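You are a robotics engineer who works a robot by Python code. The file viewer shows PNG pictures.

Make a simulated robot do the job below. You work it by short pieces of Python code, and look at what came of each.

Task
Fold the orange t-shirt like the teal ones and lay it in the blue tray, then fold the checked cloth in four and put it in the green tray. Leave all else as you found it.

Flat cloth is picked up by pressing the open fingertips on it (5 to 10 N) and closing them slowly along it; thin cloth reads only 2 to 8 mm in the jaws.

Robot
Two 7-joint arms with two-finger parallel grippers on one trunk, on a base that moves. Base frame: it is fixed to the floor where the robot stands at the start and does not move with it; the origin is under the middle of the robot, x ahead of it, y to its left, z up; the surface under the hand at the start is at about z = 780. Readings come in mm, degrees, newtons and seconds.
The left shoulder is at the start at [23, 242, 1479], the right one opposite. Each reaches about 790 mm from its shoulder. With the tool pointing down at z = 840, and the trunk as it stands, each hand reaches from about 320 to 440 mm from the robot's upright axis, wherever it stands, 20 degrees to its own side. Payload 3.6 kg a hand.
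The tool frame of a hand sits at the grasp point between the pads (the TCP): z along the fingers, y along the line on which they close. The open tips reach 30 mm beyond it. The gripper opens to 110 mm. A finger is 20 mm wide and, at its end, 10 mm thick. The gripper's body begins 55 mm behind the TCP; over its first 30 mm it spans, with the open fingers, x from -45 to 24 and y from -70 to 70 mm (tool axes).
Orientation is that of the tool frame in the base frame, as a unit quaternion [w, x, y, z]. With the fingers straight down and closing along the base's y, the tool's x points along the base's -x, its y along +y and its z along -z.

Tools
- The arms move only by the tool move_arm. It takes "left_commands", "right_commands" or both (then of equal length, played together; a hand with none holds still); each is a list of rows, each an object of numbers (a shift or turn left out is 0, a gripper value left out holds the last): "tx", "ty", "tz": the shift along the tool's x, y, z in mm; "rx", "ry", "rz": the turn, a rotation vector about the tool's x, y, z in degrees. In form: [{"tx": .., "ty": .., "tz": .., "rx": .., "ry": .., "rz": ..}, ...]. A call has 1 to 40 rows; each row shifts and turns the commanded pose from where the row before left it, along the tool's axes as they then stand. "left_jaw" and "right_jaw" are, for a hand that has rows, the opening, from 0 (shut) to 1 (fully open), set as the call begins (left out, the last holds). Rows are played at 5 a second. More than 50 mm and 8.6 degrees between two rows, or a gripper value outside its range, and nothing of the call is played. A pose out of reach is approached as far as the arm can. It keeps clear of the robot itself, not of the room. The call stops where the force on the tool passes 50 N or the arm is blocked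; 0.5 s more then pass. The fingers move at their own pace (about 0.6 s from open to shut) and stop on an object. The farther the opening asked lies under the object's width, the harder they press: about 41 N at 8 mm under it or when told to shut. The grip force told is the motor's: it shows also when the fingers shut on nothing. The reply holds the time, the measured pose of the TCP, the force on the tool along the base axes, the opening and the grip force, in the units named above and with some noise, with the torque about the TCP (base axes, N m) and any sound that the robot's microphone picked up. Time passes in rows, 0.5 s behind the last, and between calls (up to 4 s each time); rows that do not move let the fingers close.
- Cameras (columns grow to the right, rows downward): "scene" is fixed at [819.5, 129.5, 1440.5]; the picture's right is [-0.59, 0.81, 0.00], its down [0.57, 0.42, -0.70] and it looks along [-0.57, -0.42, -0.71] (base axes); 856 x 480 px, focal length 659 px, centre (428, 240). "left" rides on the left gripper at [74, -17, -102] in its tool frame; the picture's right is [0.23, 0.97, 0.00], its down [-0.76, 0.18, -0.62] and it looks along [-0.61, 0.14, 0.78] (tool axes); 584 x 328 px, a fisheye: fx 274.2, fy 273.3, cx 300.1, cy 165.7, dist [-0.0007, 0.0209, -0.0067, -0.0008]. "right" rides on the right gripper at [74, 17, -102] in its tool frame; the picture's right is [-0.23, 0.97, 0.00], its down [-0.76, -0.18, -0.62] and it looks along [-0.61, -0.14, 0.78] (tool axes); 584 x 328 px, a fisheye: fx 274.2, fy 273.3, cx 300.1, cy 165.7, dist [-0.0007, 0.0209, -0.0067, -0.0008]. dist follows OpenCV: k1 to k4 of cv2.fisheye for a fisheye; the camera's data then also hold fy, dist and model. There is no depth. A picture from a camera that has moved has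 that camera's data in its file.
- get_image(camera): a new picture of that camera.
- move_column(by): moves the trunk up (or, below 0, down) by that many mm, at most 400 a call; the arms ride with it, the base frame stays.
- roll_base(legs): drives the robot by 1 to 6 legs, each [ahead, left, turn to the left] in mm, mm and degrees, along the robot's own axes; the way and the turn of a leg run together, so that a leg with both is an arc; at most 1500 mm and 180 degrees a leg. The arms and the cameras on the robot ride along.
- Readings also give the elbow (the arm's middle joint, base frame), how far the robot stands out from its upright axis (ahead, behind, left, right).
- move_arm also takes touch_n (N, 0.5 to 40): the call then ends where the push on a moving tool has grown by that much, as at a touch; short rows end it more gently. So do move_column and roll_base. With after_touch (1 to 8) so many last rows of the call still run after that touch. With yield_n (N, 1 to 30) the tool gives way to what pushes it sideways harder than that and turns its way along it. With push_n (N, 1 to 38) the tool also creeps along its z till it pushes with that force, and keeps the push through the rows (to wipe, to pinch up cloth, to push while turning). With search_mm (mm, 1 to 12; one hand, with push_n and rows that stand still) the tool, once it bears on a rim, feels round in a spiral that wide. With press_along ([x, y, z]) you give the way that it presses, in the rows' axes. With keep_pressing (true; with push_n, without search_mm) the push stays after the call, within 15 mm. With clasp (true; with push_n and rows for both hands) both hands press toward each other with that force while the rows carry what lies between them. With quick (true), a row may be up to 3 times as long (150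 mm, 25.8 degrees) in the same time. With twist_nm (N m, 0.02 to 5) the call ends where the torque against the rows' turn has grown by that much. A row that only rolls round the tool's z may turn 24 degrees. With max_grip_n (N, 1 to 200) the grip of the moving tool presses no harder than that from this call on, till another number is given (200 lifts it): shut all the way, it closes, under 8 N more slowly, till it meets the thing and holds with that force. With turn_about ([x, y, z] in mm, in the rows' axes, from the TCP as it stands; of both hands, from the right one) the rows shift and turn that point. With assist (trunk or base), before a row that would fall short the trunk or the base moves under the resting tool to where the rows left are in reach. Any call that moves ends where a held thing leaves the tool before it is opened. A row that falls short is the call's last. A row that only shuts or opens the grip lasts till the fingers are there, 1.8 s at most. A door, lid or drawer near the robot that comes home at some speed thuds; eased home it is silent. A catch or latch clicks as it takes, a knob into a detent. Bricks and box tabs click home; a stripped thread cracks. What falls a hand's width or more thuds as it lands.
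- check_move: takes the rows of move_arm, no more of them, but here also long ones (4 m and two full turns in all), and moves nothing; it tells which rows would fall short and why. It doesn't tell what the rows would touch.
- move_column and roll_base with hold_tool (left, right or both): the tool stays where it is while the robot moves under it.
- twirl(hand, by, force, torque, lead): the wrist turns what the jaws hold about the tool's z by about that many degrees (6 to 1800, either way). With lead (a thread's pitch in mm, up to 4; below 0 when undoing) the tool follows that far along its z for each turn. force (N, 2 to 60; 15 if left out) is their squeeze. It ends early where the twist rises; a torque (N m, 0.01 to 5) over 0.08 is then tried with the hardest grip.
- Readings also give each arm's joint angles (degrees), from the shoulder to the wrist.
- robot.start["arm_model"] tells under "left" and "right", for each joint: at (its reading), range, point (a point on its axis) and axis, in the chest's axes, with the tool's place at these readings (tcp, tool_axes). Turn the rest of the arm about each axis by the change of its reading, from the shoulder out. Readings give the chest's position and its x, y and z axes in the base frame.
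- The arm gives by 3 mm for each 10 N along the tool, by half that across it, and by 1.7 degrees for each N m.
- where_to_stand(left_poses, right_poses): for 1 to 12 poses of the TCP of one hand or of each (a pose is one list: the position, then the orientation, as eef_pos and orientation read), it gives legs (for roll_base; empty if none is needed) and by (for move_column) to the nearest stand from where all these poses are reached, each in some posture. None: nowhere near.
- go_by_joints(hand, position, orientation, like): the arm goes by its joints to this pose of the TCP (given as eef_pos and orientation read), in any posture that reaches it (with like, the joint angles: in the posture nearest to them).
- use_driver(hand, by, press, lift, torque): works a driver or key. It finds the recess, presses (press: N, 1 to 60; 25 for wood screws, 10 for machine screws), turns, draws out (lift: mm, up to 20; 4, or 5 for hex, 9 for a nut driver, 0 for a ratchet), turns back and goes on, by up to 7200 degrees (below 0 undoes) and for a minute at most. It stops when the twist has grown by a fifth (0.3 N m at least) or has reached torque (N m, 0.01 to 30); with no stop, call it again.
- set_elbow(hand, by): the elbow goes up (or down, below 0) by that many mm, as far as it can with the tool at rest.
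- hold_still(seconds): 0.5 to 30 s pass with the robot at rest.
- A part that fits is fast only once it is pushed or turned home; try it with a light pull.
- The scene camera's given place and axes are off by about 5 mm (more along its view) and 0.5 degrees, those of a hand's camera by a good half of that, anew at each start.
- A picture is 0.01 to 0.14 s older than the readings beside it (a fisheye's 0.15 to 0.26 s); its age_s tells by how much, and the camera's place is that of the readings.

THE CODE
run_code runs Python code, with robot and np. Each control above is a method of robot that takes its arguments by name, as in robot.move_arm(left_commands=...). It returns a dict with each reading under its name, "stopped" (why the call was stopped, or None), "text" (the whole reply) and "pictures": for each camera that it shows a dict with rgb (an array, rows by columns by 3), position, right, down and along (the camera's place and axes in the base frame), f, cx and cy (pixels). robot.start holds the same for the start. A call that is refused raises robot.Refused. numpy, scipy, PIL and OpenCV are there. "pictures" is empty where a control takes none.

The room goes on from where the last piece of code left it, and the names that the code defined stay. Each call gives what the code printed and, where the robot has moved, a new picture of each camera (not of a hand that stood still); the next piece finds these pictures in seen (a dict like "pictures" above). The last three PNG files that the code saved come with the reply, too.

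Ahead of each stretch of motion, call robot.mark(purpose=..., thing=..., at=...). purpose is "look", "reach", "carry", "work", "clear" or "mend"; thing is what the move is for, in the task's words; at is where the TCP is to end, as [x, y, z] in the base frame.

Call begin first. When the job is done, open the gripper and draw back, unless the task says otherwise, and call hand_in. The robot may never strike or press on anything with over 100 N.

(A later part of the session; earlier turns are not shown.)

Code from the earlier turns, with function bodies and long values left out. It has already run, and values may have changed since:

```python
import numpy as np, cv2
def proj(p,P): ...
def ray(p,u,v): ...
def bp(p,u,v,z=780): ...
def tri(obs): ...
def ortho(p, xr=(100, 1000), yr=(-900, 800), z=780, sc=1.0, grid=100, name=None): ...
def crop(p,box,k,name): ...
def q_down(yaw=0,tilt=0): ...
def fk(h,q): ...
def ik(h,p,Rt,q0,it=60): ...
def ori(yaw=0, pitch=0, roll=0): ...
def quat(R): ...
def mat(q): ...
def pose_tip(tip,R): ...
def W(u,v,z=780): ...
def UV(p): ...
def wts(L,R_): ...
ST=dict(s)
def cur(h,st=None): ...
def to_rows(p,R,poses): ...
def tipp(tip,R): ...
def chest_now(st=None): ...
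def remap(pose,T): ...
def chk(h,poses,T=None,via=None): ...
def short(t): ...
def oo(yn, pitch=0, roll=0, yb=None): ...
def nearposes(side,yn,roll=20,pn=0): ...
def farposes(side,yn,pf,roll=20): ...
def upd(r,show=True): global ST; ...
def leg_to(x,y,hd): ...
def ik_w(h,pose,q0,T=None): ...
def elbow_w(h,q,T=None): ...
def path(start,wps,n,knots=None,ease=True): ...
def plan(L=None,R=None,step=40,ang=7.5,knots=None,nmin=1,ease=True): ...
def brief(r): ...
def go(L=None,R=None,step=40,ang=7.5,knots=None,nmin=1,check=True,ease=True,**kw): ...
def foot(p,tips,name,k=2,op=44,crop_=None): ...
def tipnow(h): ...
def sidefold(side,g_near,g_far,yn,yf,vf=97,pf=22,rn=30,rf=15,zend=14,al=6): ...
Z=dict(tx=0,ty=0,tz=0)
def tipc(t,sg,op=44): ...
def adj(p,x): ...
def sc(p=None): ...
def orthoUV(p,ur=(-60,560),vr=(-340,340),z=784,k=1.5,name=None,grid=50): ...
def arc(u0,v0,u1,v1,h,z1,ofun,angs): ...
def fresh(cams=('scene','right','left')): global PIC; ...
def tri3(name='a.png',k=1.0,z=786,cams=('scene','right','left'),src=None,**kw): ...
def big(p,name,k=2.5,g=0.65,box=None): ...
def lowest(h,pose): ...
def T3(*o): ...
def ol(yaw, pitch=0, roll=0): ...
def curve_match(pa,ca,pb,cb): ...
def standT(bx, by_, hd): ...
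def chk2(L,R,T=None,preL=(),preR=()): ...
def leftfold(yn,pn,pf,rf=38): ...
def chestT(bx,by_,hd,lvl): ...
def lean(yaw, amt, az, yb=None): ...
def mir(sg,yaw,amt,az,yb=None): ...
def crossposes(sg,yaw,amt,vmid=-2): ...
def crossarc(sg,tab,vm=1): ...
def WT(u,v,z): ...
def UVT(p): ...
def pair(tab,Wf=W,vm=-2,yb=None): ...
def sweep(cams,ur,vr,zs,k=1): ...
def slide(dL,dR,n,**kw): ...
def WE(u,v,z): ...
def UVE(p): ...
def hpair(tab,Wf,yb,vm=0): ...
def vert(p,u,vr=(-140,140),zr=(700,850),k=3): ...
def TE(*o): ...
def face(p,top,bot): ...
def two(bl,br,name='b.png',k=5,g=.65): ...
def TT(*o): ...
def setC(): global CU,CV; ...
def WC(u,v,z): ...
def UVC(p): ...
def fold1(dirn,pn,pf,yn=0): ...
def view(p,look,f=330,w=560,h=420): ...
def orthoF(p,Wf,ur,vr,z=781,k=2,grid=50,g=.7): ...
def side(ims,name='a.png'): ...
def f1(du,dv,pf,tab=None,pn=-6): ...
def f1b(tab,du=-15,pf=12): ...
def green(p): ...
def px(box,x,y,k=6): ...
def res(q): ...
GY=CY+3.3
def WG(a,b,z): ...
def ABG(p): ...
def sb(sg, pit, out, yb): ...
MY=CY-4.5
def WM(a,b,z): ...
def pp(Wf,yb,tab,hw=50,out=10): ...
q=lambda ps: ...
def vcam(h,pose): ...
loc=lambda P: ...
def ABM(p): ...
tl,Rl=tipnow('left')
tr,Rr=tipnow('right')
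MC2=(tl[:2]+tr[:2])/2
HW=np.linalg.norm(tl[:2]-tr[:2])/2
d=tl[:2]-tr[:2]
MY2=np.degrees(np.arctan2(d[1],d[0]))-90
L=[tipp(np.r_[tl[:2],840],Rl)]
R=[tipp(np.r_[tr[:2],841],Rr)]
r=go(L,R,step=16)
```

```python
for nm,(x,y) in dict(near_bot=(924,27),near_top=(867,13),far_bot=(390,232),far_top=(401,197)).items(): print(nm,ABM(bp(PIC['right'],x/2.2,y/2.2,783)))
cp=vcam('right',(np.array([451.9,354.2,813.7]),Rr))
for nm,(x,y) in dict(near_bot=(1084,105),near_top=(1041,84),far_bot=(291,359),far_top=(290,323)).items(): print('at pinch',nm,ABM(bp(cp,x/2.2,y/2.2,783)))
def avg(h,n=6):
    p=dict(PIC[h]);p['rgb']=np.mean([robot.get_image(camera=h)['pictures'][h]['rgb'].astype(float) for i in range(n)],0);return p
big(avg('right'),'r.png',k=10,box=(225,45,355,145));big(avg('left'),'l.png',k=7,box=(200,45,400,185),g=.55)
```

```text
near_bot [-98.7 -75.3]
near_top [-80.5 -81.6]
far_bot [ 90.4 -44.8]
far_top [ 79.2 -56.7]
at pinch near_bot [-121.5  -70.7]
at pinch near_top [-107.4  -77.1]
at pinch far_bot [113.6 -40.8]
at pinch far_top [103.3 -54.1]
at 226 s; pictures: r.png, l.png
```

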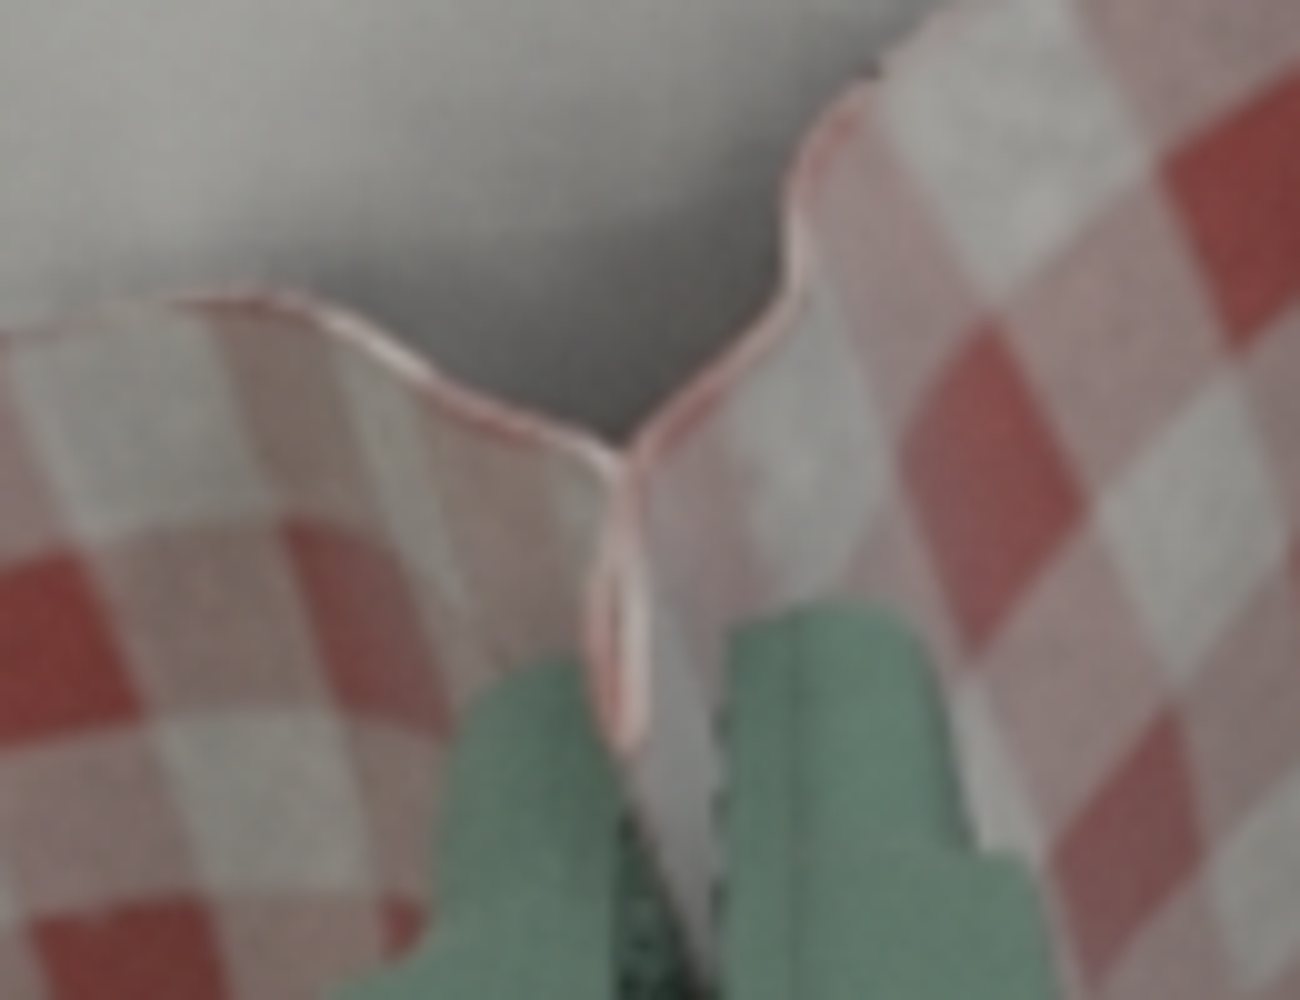

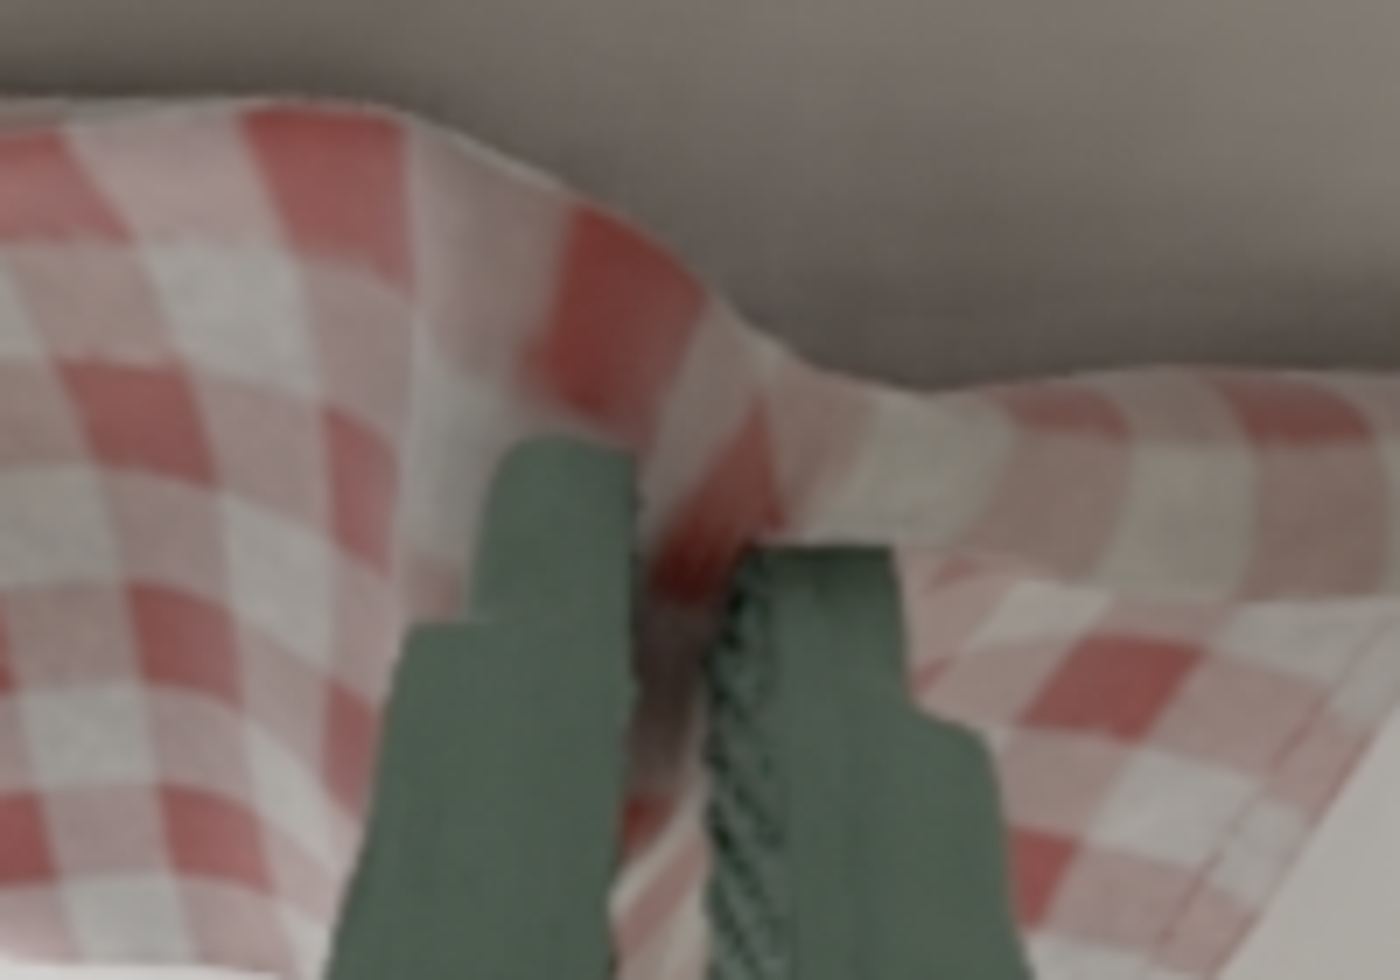

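```python
dY=MY2-MY  # the line through the two grips against the hands' own heading
def pq(tab,bm=3,hw=None,out=8):
    hw=hw or HW
    return [[tipp(WG(a,(bm if len(t)<4 else t[3])+sg*hw,z+(0 if sg>0 else 1)),sb(sg,pit,out,GY-dY)) for t in tab for a,z,pit in [t[:3]]] for sg in(1,-1)]
print(ABG(MC2),dY)
L1=[tipp(np.r_[tl[:2],895],Rl)];R1=[tipp(np.r_[tr[:2],896],Rr)]
L2,R2=pq([(-285,945,5,-16),(-190,965,14)],hw=HW-1)
print(chk2(L1+L2,R1+R2))
xs,ys,_=WG(-501-195,-25,0);T=standT(xs,ys,-10)
lay=[(-190,965,14),(-40,965,28),(70,925,36),(58,900,36),(20,855,36),(-20,800,35),(-58,795,15),(-56,860,12)]
La,Ra=pq(lay);print(xs,ys,chk2(La,Ra,T,L1,R1),leg_to(xs,ys,-10))
robot.mark(purpose='carry',thing='checked cloth',at=[float(x) for x in La[5][0]])
r=go(L1+L2,R1+R2,step=22)
fresh();big(PIC['left'],'l.png',k=2.2);big(PIC['right'],'r.png',k=2.2)
```

```text
[-318.26251773  -26.39978456] 1.0458528843202721
OK
99.44929188156834 483.3034556160103 OK [65.17258853894924, 12.940407622445369, -13.5]
14 rows
{'time': 229.3, 'stopped': None, 'left_eef_pos': [602.8, 456.0, 993.1], 'left_ft_force': [-0.6, -0.1, -0.5], 'left_opening': 2.8, 'left_joint angles': [89.8, 3.2, -69.1, 73.7, 104.4, -110.8, -6.5], 'left_elbow': [411.0, 727.0, 1104.0], 'right_eef_pos': [582.7, 357.7, 994.2], 'right_ft_force': [-0.5, -0.2, -0.9], 'right_opening': 3.6, 'right_joint angles': [91.6, 36.5, -73.9, 104.0, 110.1, -113.1, 27.2], 'right_elbow': [405.8, 88.9, 1118.0]}
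{"left joints allow a turn about the tool's z of": [170.0, -220.0], "right joints allow a turn about the tool's z of": [150.0, -220.0]}
at 230 s; pictures: scene, right, left, l.png, r.png
```

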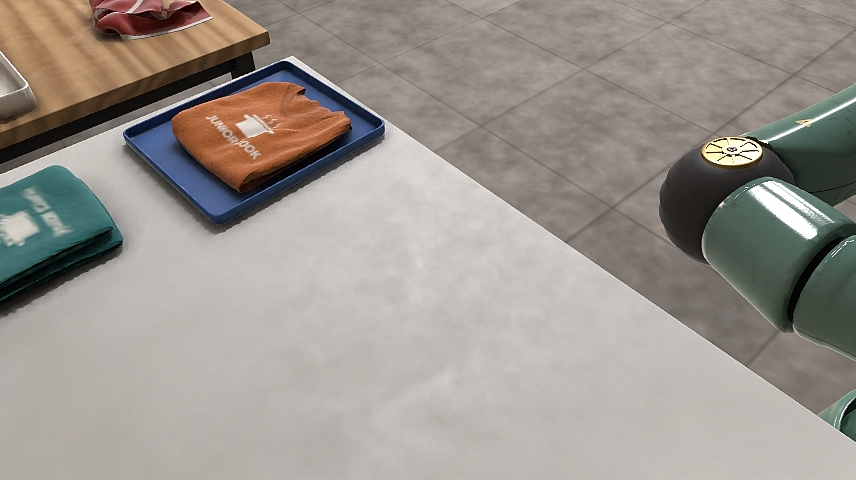

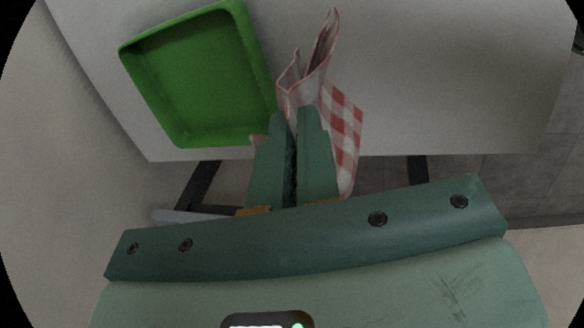

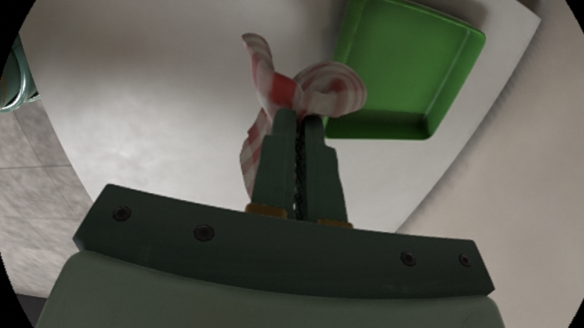

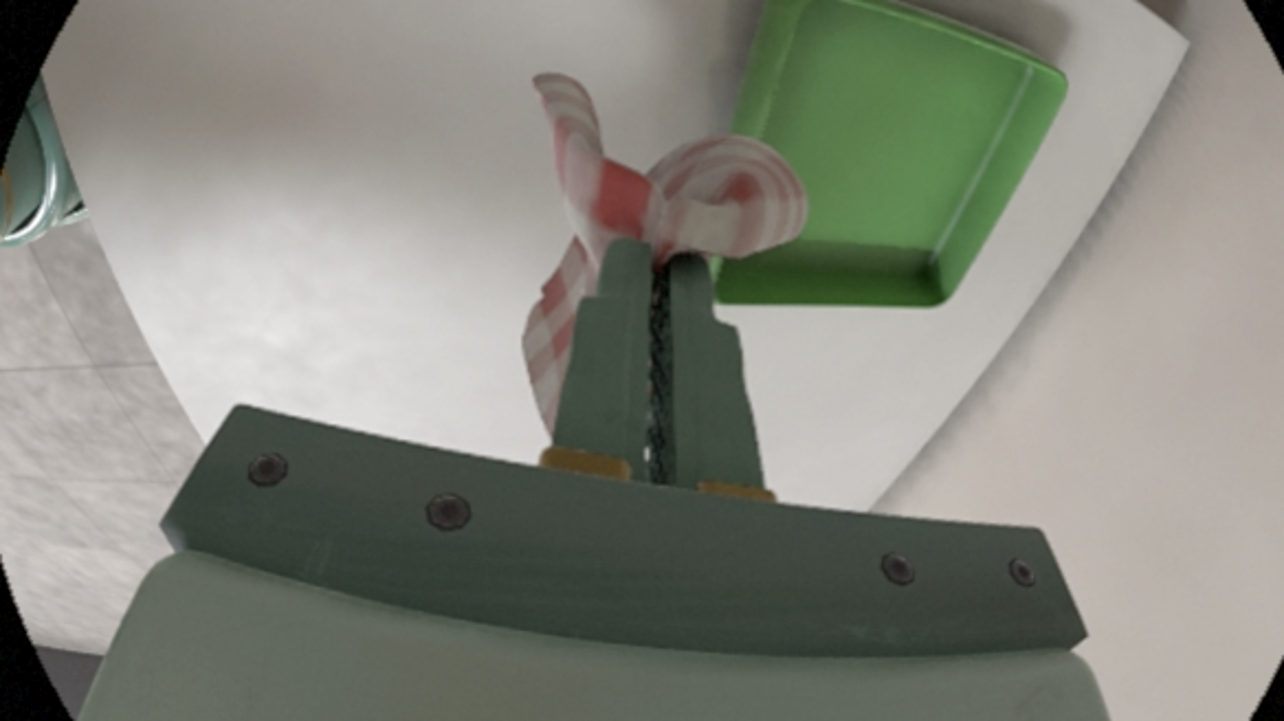

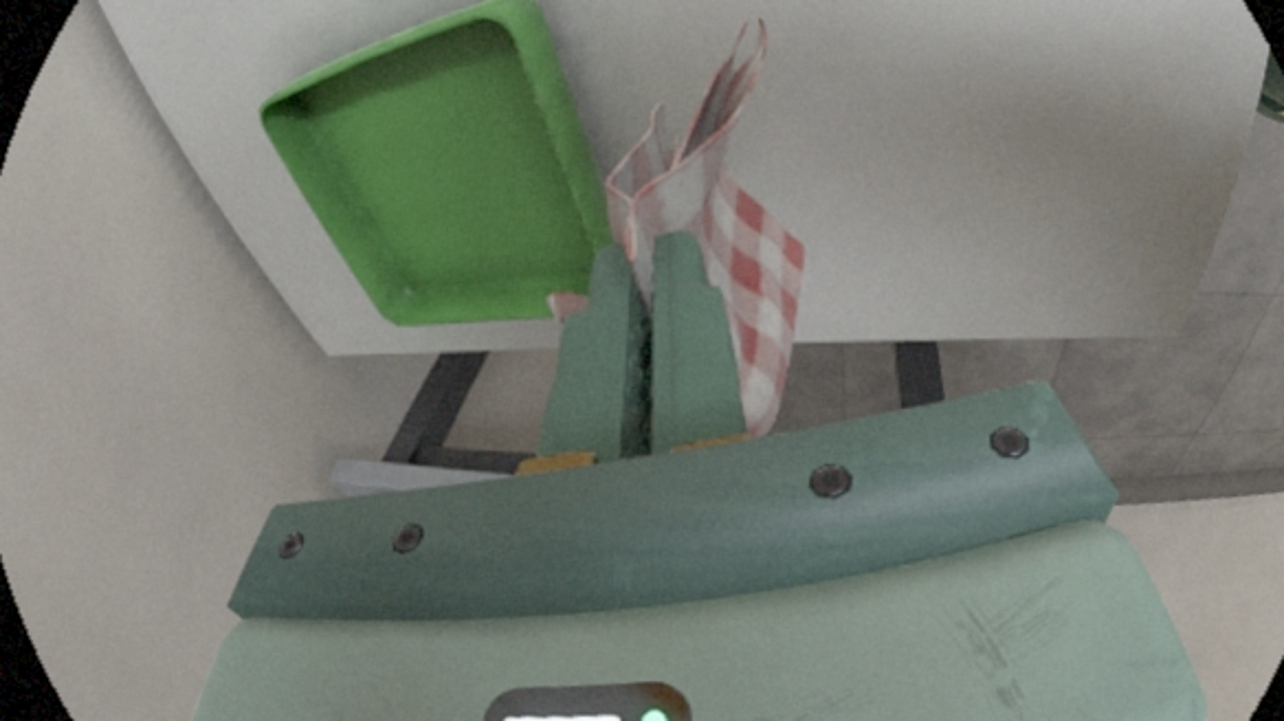

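```python
pl,pr=avg('left'),avg('right')
big(pl,'l.png',k=6,box=(210,15,400,215),g=.7);big(pr,'r.png',k=6,box=(220,0,400,210),g=.7)
side([orthoF(pl,WG,(-200,200),(-160,160),z=819,k=2,grid=20),orthoF(pr,WG,(-200,200),(-160,160),z=819,k=2,grid=20)],'a.png')
print(ST['text'])
```

```text
code90:7: RuntimeWarning: invalid value encountered in power
  im=Image.fromarray((((cv2.remap(p['rgb'],uv[...,0],uv[...,1],cv2.INTER_CUBIC)/255.)**g)*255).astype(np.uint8));d=ImageDraw.Draw(im,'RGBA')
code90:7: RuntimeWarning: invalid value encountered in cast
  im=Image.fromarray((((cv2.remap(p['rgb'],uv[...,0],uv[...,1],cv2.INTER_CUBIC)/255.)**g)*255).astype(np.uint8));d=ImageDraw.Draw(im,'RGBA')
time: 229.3
left_eef_pos: [602.8, 456.0, 993.1]
left_orientation: [0.138, 0.782, 0.607, 0.021]
left_ft_force: [-0.6, -0.1, -0.5]
left_torque: [0.03, -0.07, 0.01]
left_opening: 2.8
left_grip_force: 41.1
left_joint angles: [89.8, 3.2, -69.1, 73.7, 104.4, -110.8, -6.5]
left_elbow: [411.0, 727.0, 1104.0]
right_eef_pos: [582.7, 357.7, 994.2]
right_orientation: [0.128, -0.622, 0.771, -0.053]
right_ft_force: [-0.5, -0.2, -0.9]
right_torque: [0.05, -0.04, 0.01]
right_opening: 3.6
right_grip_force: 41.4
right_joint angles: [91.6, 36.5, -73.9, 104.0, 110.1, -113.1, 27.2]
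right_elbow: [405.8, 88.9, 1118.0]
left joints allow a turn about the tool's z of: [170.0, -220.0]
right joints allow a turn about the tool's z of: [150.0, -220.0]
trunk travel left (down, up): [-267.0, 496.0]
robot x, y, heading: [33.8, 474.1, 3.5]
stands out: [620.0, 310.0, 310.0, 470.0]
chest position: [97.5, 475.6, 1154.0]
chest axes: [[0.982, 0.0603, -0.1789], [-0.0612, 0.9981, 0.0], [0.1785, 0.0109, 0.9839]]
at 231 s; pictures: l.png, r.png, a.png
```

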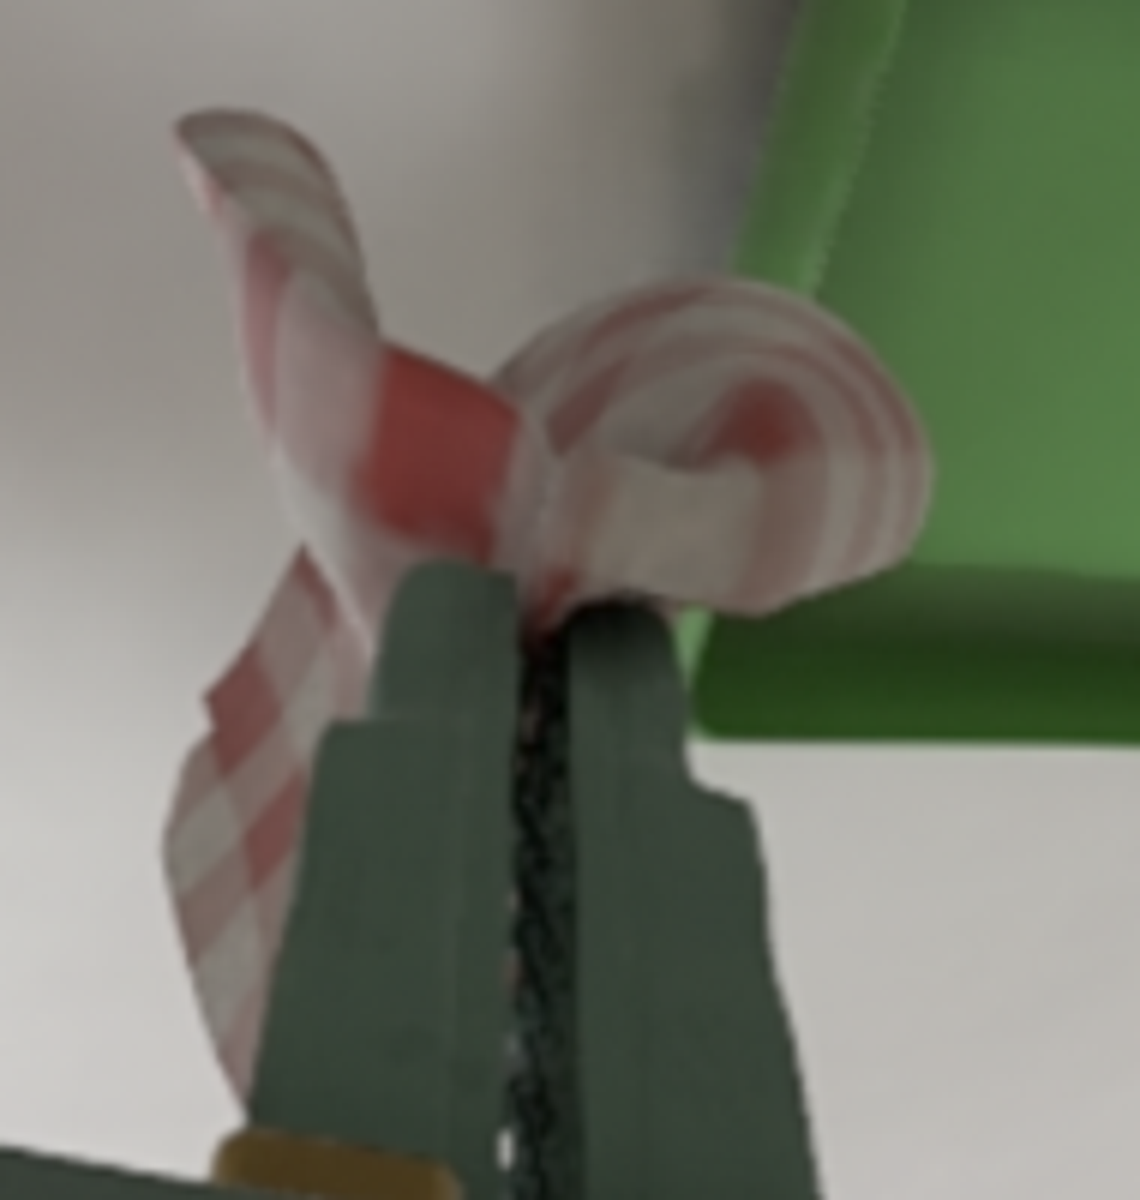

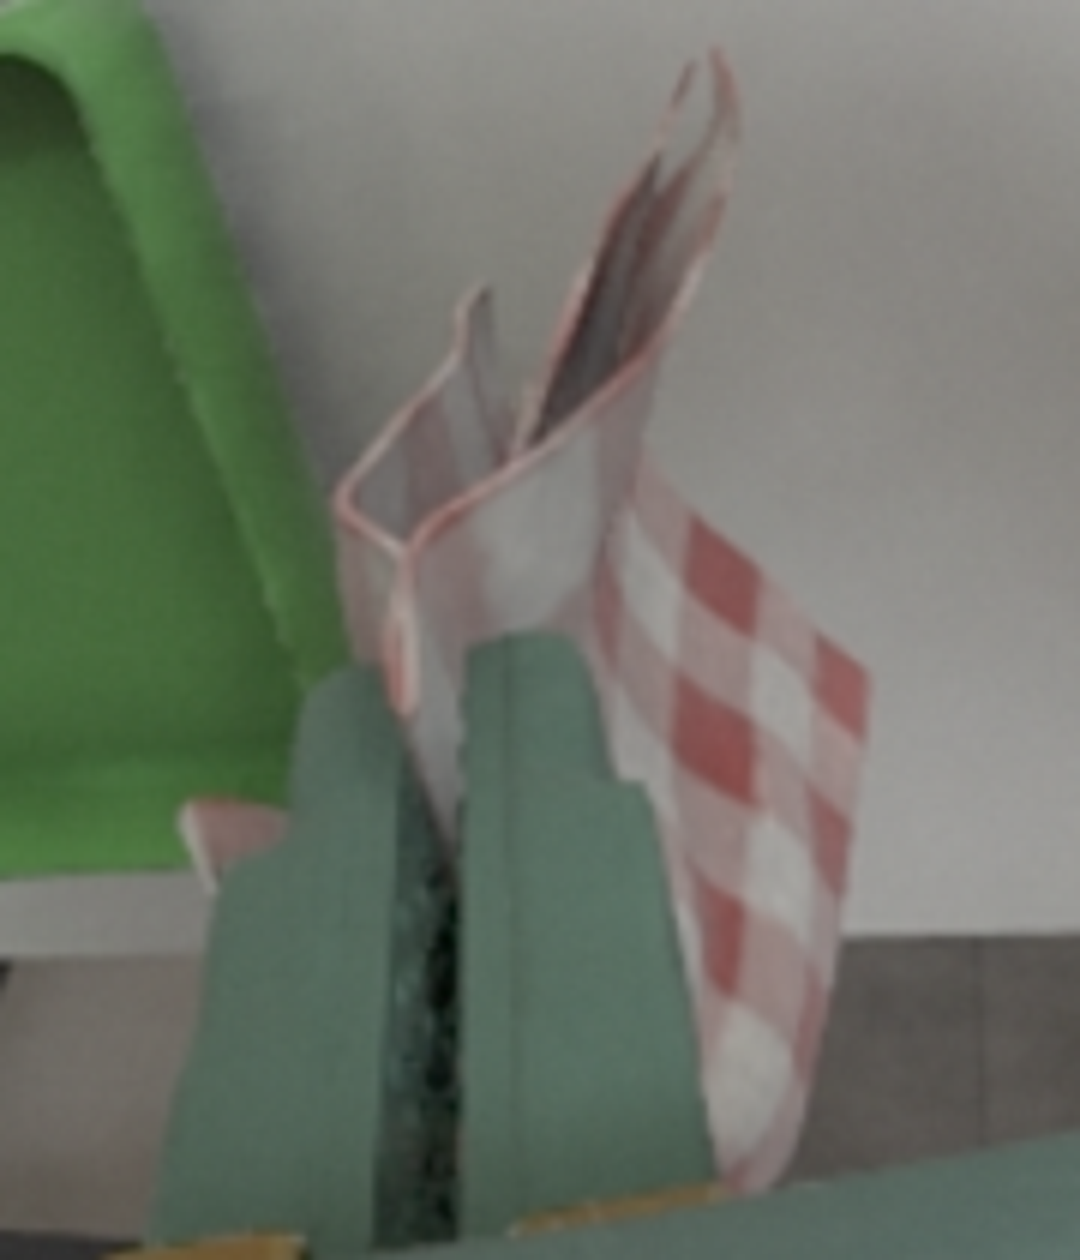

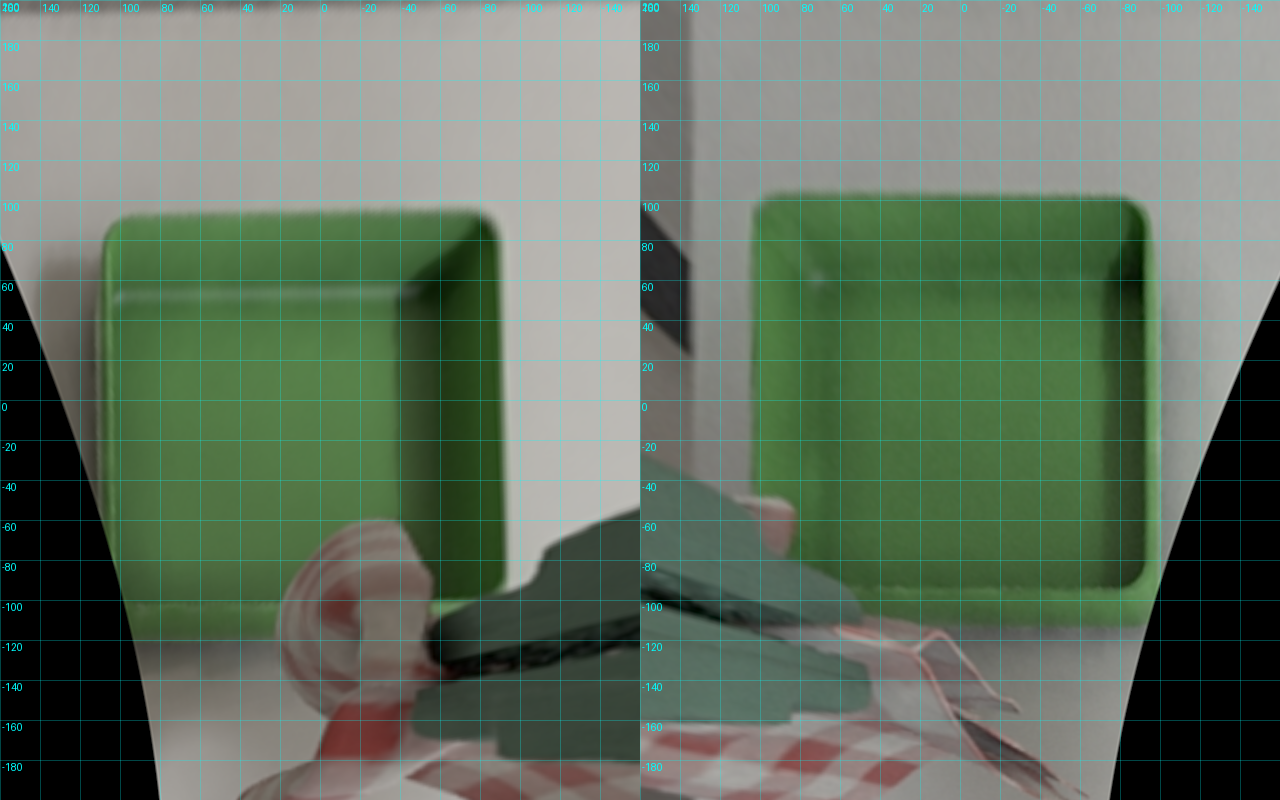

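```python
xs,ys,_=WG(-501-195,-20,0);leg=leg_to(xs,ys,-10);print(leg)
robot.mark(purpose='carry',thing='checked cloth',at=[float(x) for x in La[5][0]])
r=upd(robot.roll_base(legs=[leg],hold_tool='both'),False);brief(r);print(r['robot x, y, heading'])
print(ABG(tipnow('left')[0]),ABG(tipnow('right')[0]))
lay=[(-40,965,28),(68,925,36),(58,900,36),(20,855,36),(-20,800,35),(-58,795,15),(-56,860,12)]
La,Ra=pq(lay,bm=7);print(chk2(La,Ra))
```

```text
[65.93496777339388, 17.893665044445203, -13.5]
{'time': 233.9, 'stopped': None, 'left_eef_pos': [602.2, 456.3, 994.0], 'left_ft_force': [-0.7, -0.2, -0.6], 'left_opening': 2.8, 'left_joint angles': [89.9, 26.4, -72.6, 106.9, 110.9, -114.0, 19.8], 'left_elbow': [527.1, 771.1, 1105.9], 'right_eef_pos': [581.1, 357.5, 994.0], 'right_ft_force': [-0.4, 0.0, -1.0], 'right_opening': 3.6, 'right_joint angles': [93.3, 23.6, -76.9, 106.0, 110.5, -112.6, 28.9], 'right_elbow': [413.0, 84.0, 1120.9]}
{}
[99.8, 486.2, -9.8]
[-191.55768404   48.76722308] [-191.51691595  -43.96421466]
OK
at 234 s; pictures: scene
```

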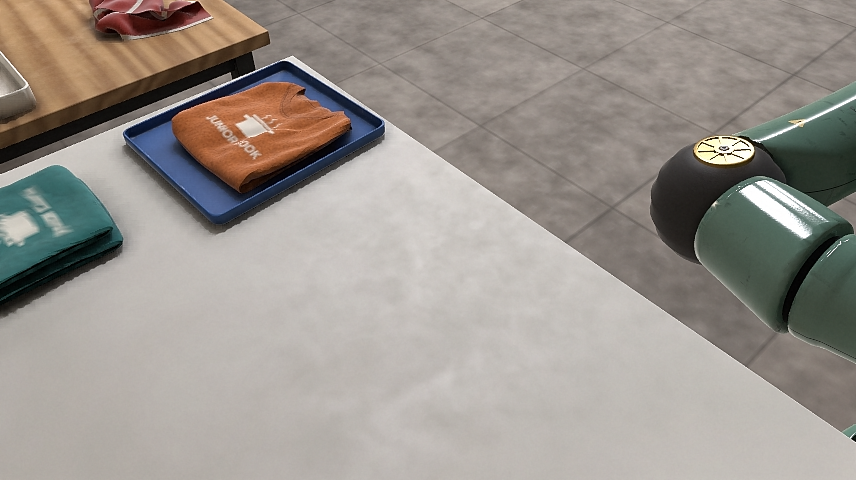

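```python
for a_,p_ in [(72,38),(80,38),(86,40),(86,44)]:
    La,Ra=pq([(-60,966,27),(a_,952,p_),(a_,935,p_),(a_-14,915,p_),(-20,800,35)],bm=7);print(a_,p_,chk2(La,Ra))
La,Ra=pq([(-70,967,26),(74,953,39)],bm=7)
robot.mark(purpose='carry',thing='checked cloth',at=[float(x) for x in pq([(-20,800,35)],bm=7)[0][0][0]])
r=go(La,Ra,step=24)
fresh(('right','left'));big(PIC['left'],'l.png',k=2.2);big(PIC['right'],'r.png',k=2.2)
print(ABG(tipnow('left')[0]),ABG(tipnow('right')[0]))
```

```text
72 38 OK
80 38 OK
86 40 OK
86 44 OK
13 rows
{'time': 238.8, 'stopped': None, 'left_eef_pos': [851.9, 409.1, 975.7], 'left_ft_force': [-1.1, 0.3, -0.3], 'left_opening': 2.8, 'left_joint angles': [87.5, 4.5, -64.0, 46.1, 68.2, -72.0, -36.6], 'left_elbow': [526.1, 654.0, 1093.9], 'right_eef_pos': [829.9, 308.0, 977.3], 'right_ft_force': [-1.1, 0.4, -1.7], 'right_opening': 3.6, 'right_joint angles': [89.8, 3.1, -70.0, 46.2, 67.8, -73.4, -25.0], 'right_elbow': [444.9, 189.7, 1103.0]}
{"left joints allow a turn about the tool's z of": [140.0, -220.0], "right joints allow a turn about the tool's z of": [230.0, -150.0]}
[74.06310883 54.2207059 ] [ 73.77183064 -40.82339726]
at 239 s; pictures: scene, right, left, l.png, r.png
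```

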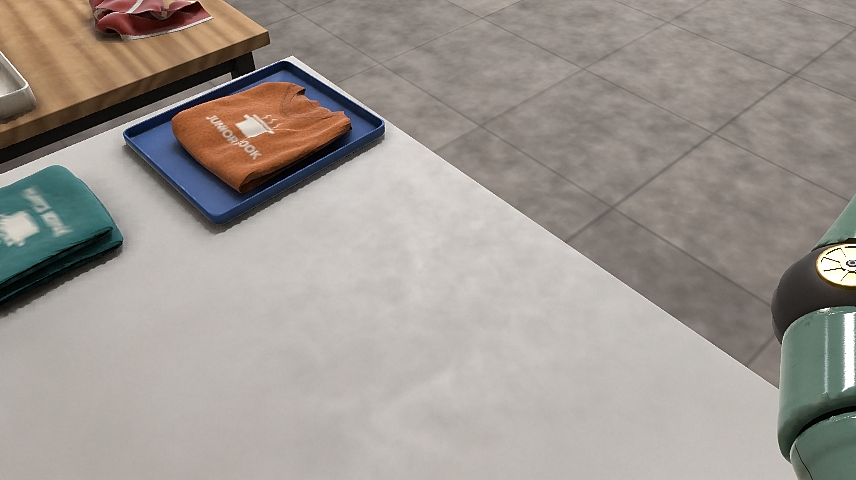

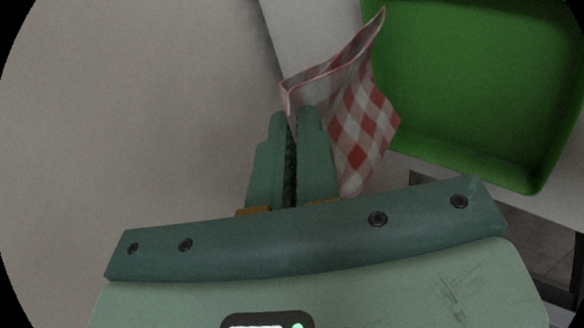

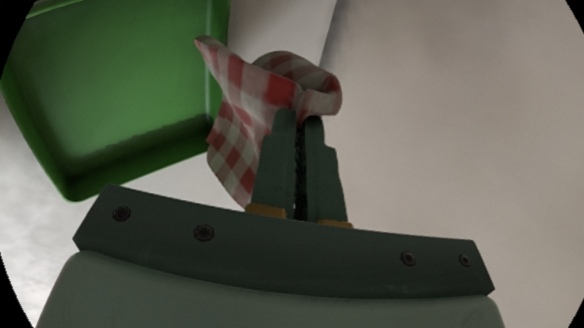

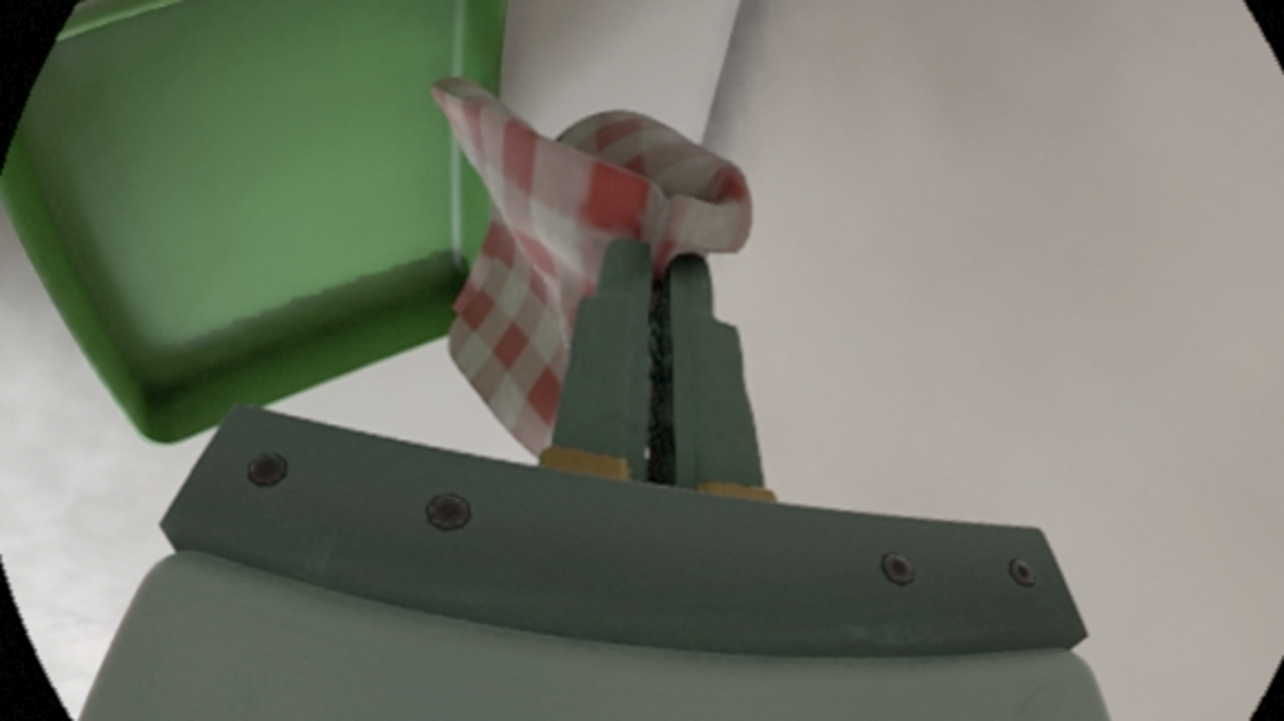

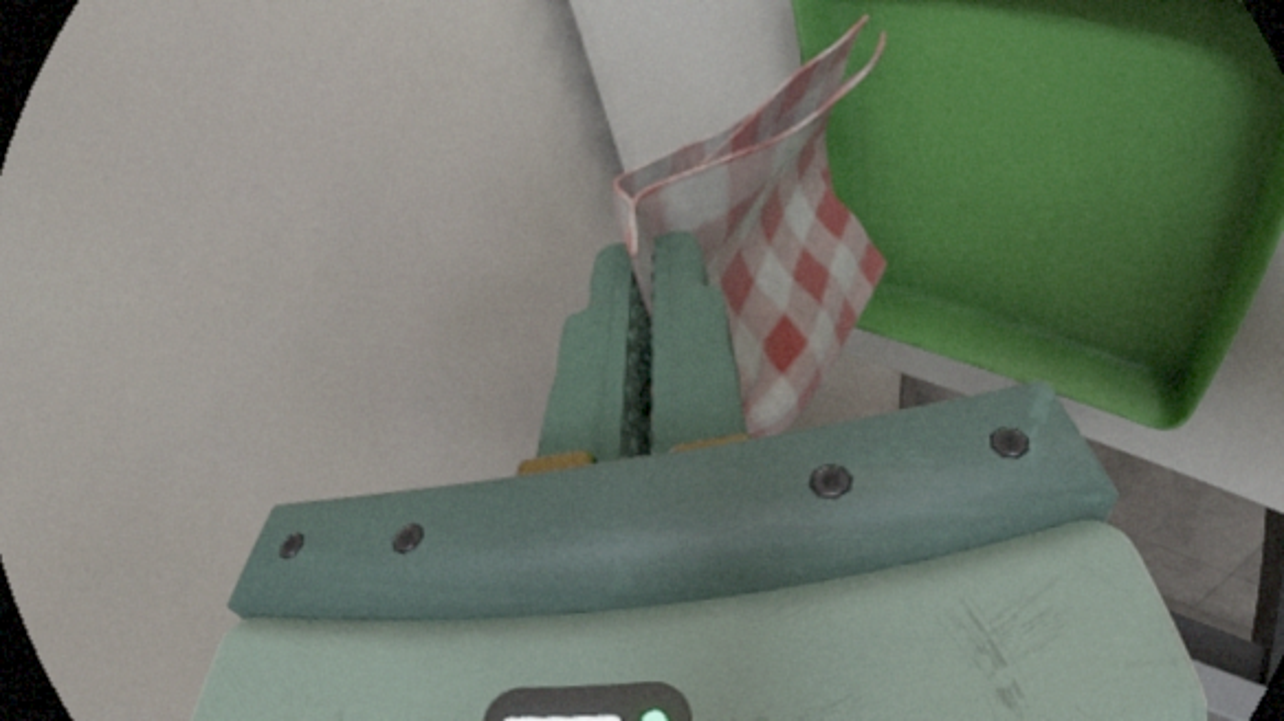

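```python
pl,pr=PIC['left'],PIC['right']
for nm,a,b in [('near fold corner',(433,88),(885,263)),('inner open corner',(453,306),(866,17)),('outer open corner',(449,345),(884,35))]:
    P,e=tri([(pl,a[0]/2.2,a[1]/2.2),(pr,b[0]/2.2,b[1]/2.2)]);print(nm,np.round(ABG(P)),round(P[2]),np.round(e,1))
for z in(830,850,870):
    print(z,[np.round(ABG(bp(pl,x/2.2,y/2.2,z))).tolist() for x,y in[(560,135),(620,110),(700,143),(750,200)]])
side([orthoF(pl,WG,(-160,200),(-160,160),z=819,k=2,grid=20),orthoF(pr,WG,(-160,200),(-160,160),z=819,k=2,grid=20)],'a.png')
```

```text
near fold corner [64. 52.] 821 [1.7 1.7]
inner open corner [ 69. -67.] 822 [0.8 0.8]
outer open corner [ 55. -67.] 845 [2.2 2.2]
830 [[118.0, 25.0], [148.0, 33.0], [206.0, 8.0], [266.0, -42.0]]
850 [[105.0, 37.0], [133.0, 45.0], [185.0, 21.0], [239.0, -24.0]]
870 [[93.0, 49.0], [117.0, 56.0], [163.0, 35.0], [212.0, -5.0]]
at 239 s; pictures: a.png
```

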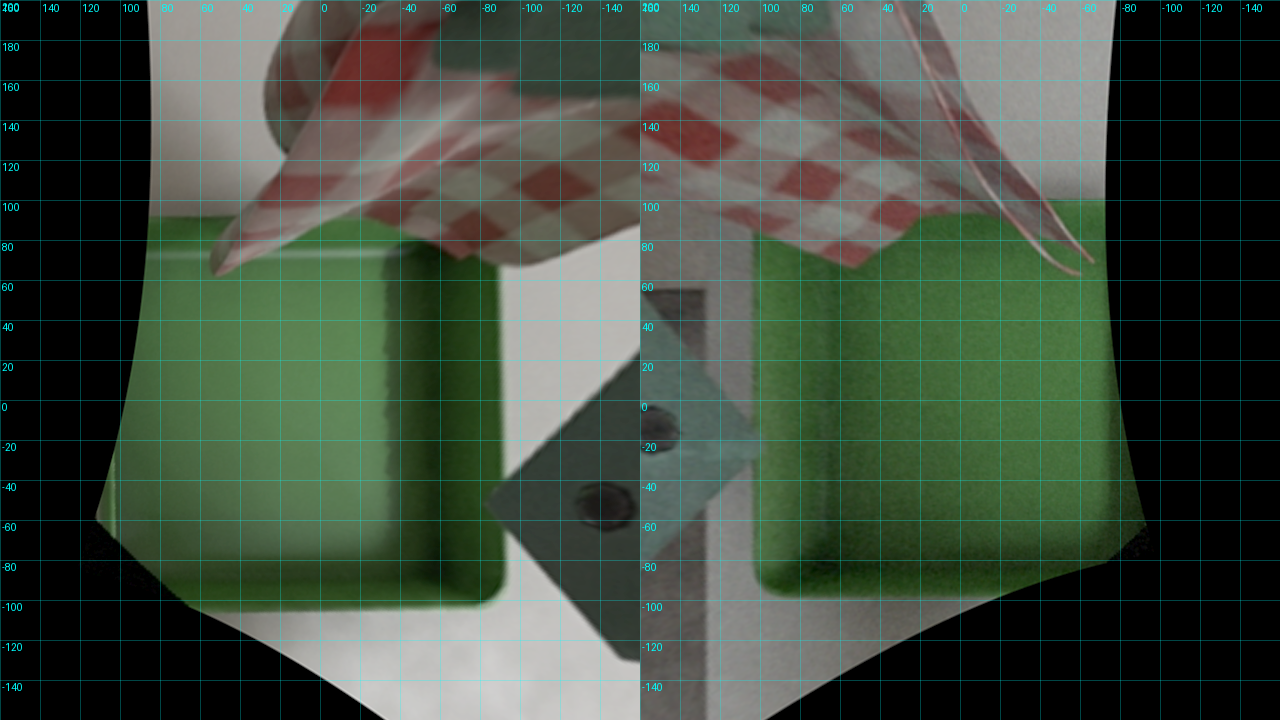

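```python
La,Ra=pq([(69,941,39),(64,918,38),(16,862,35),(-42,802,31)],bm=7)
robot.mark(purpose='carry',thing='checked cloth',at=[float(x) for x in La[-1][0]])
r=go(La,Ra,step=15)
fresh(('right','left'));big(PIC['left'],'l.png',k=2.2);big(PIC['right'],'r.png',k=2.2)
print(ABG(tipnow('left')[0]),ABG(tipnow('right')[0]))
side([orthoF(PIC['left'],WG,(-120,130),(-130,130),z=788,k=2.6,grid=20),orthoF(PIC['right'],WG,(-120,130),(-130,130),z=788,k=2.6,grid=20)],'a.png')
```

```text
17 rows
{'time': 243.2, 'stopped': None, 'left_eef_pos': [741.7, 432.6, 827.8], 'left_ft_force': [-0.8, 0.2, -0.5], 'left_opening': 2.8, 'left_joint angles': [68.7, 16.4, -69.3, 74.9, 60.4, -77.4, -16.7], 'left_elbow': [497.0, 724.0, 998.0], 'right_eef_pos': [720.6, 330.2, 828.4], 'right_ft_force': [-0.5, 0.0, -1.4], 'right_opening': 3.6, 'right_joint angles': [72.8, 14.5, -76.7, 73.9, 60.9, -77.7, -4.9], 'right_elbow': [403.1, 135.1, 1014.0]}
{"left joints allow a turn about the tool's z of": [170.0, -230.0], "right joints allow a turn about the tool's z of": [220.0, -180.0]}
[-41.93216132  54.63878366] [-41.15979352 -41.66505632]
at 243 s; pictures: scene, right, left, l.png, r.png, a.png
```

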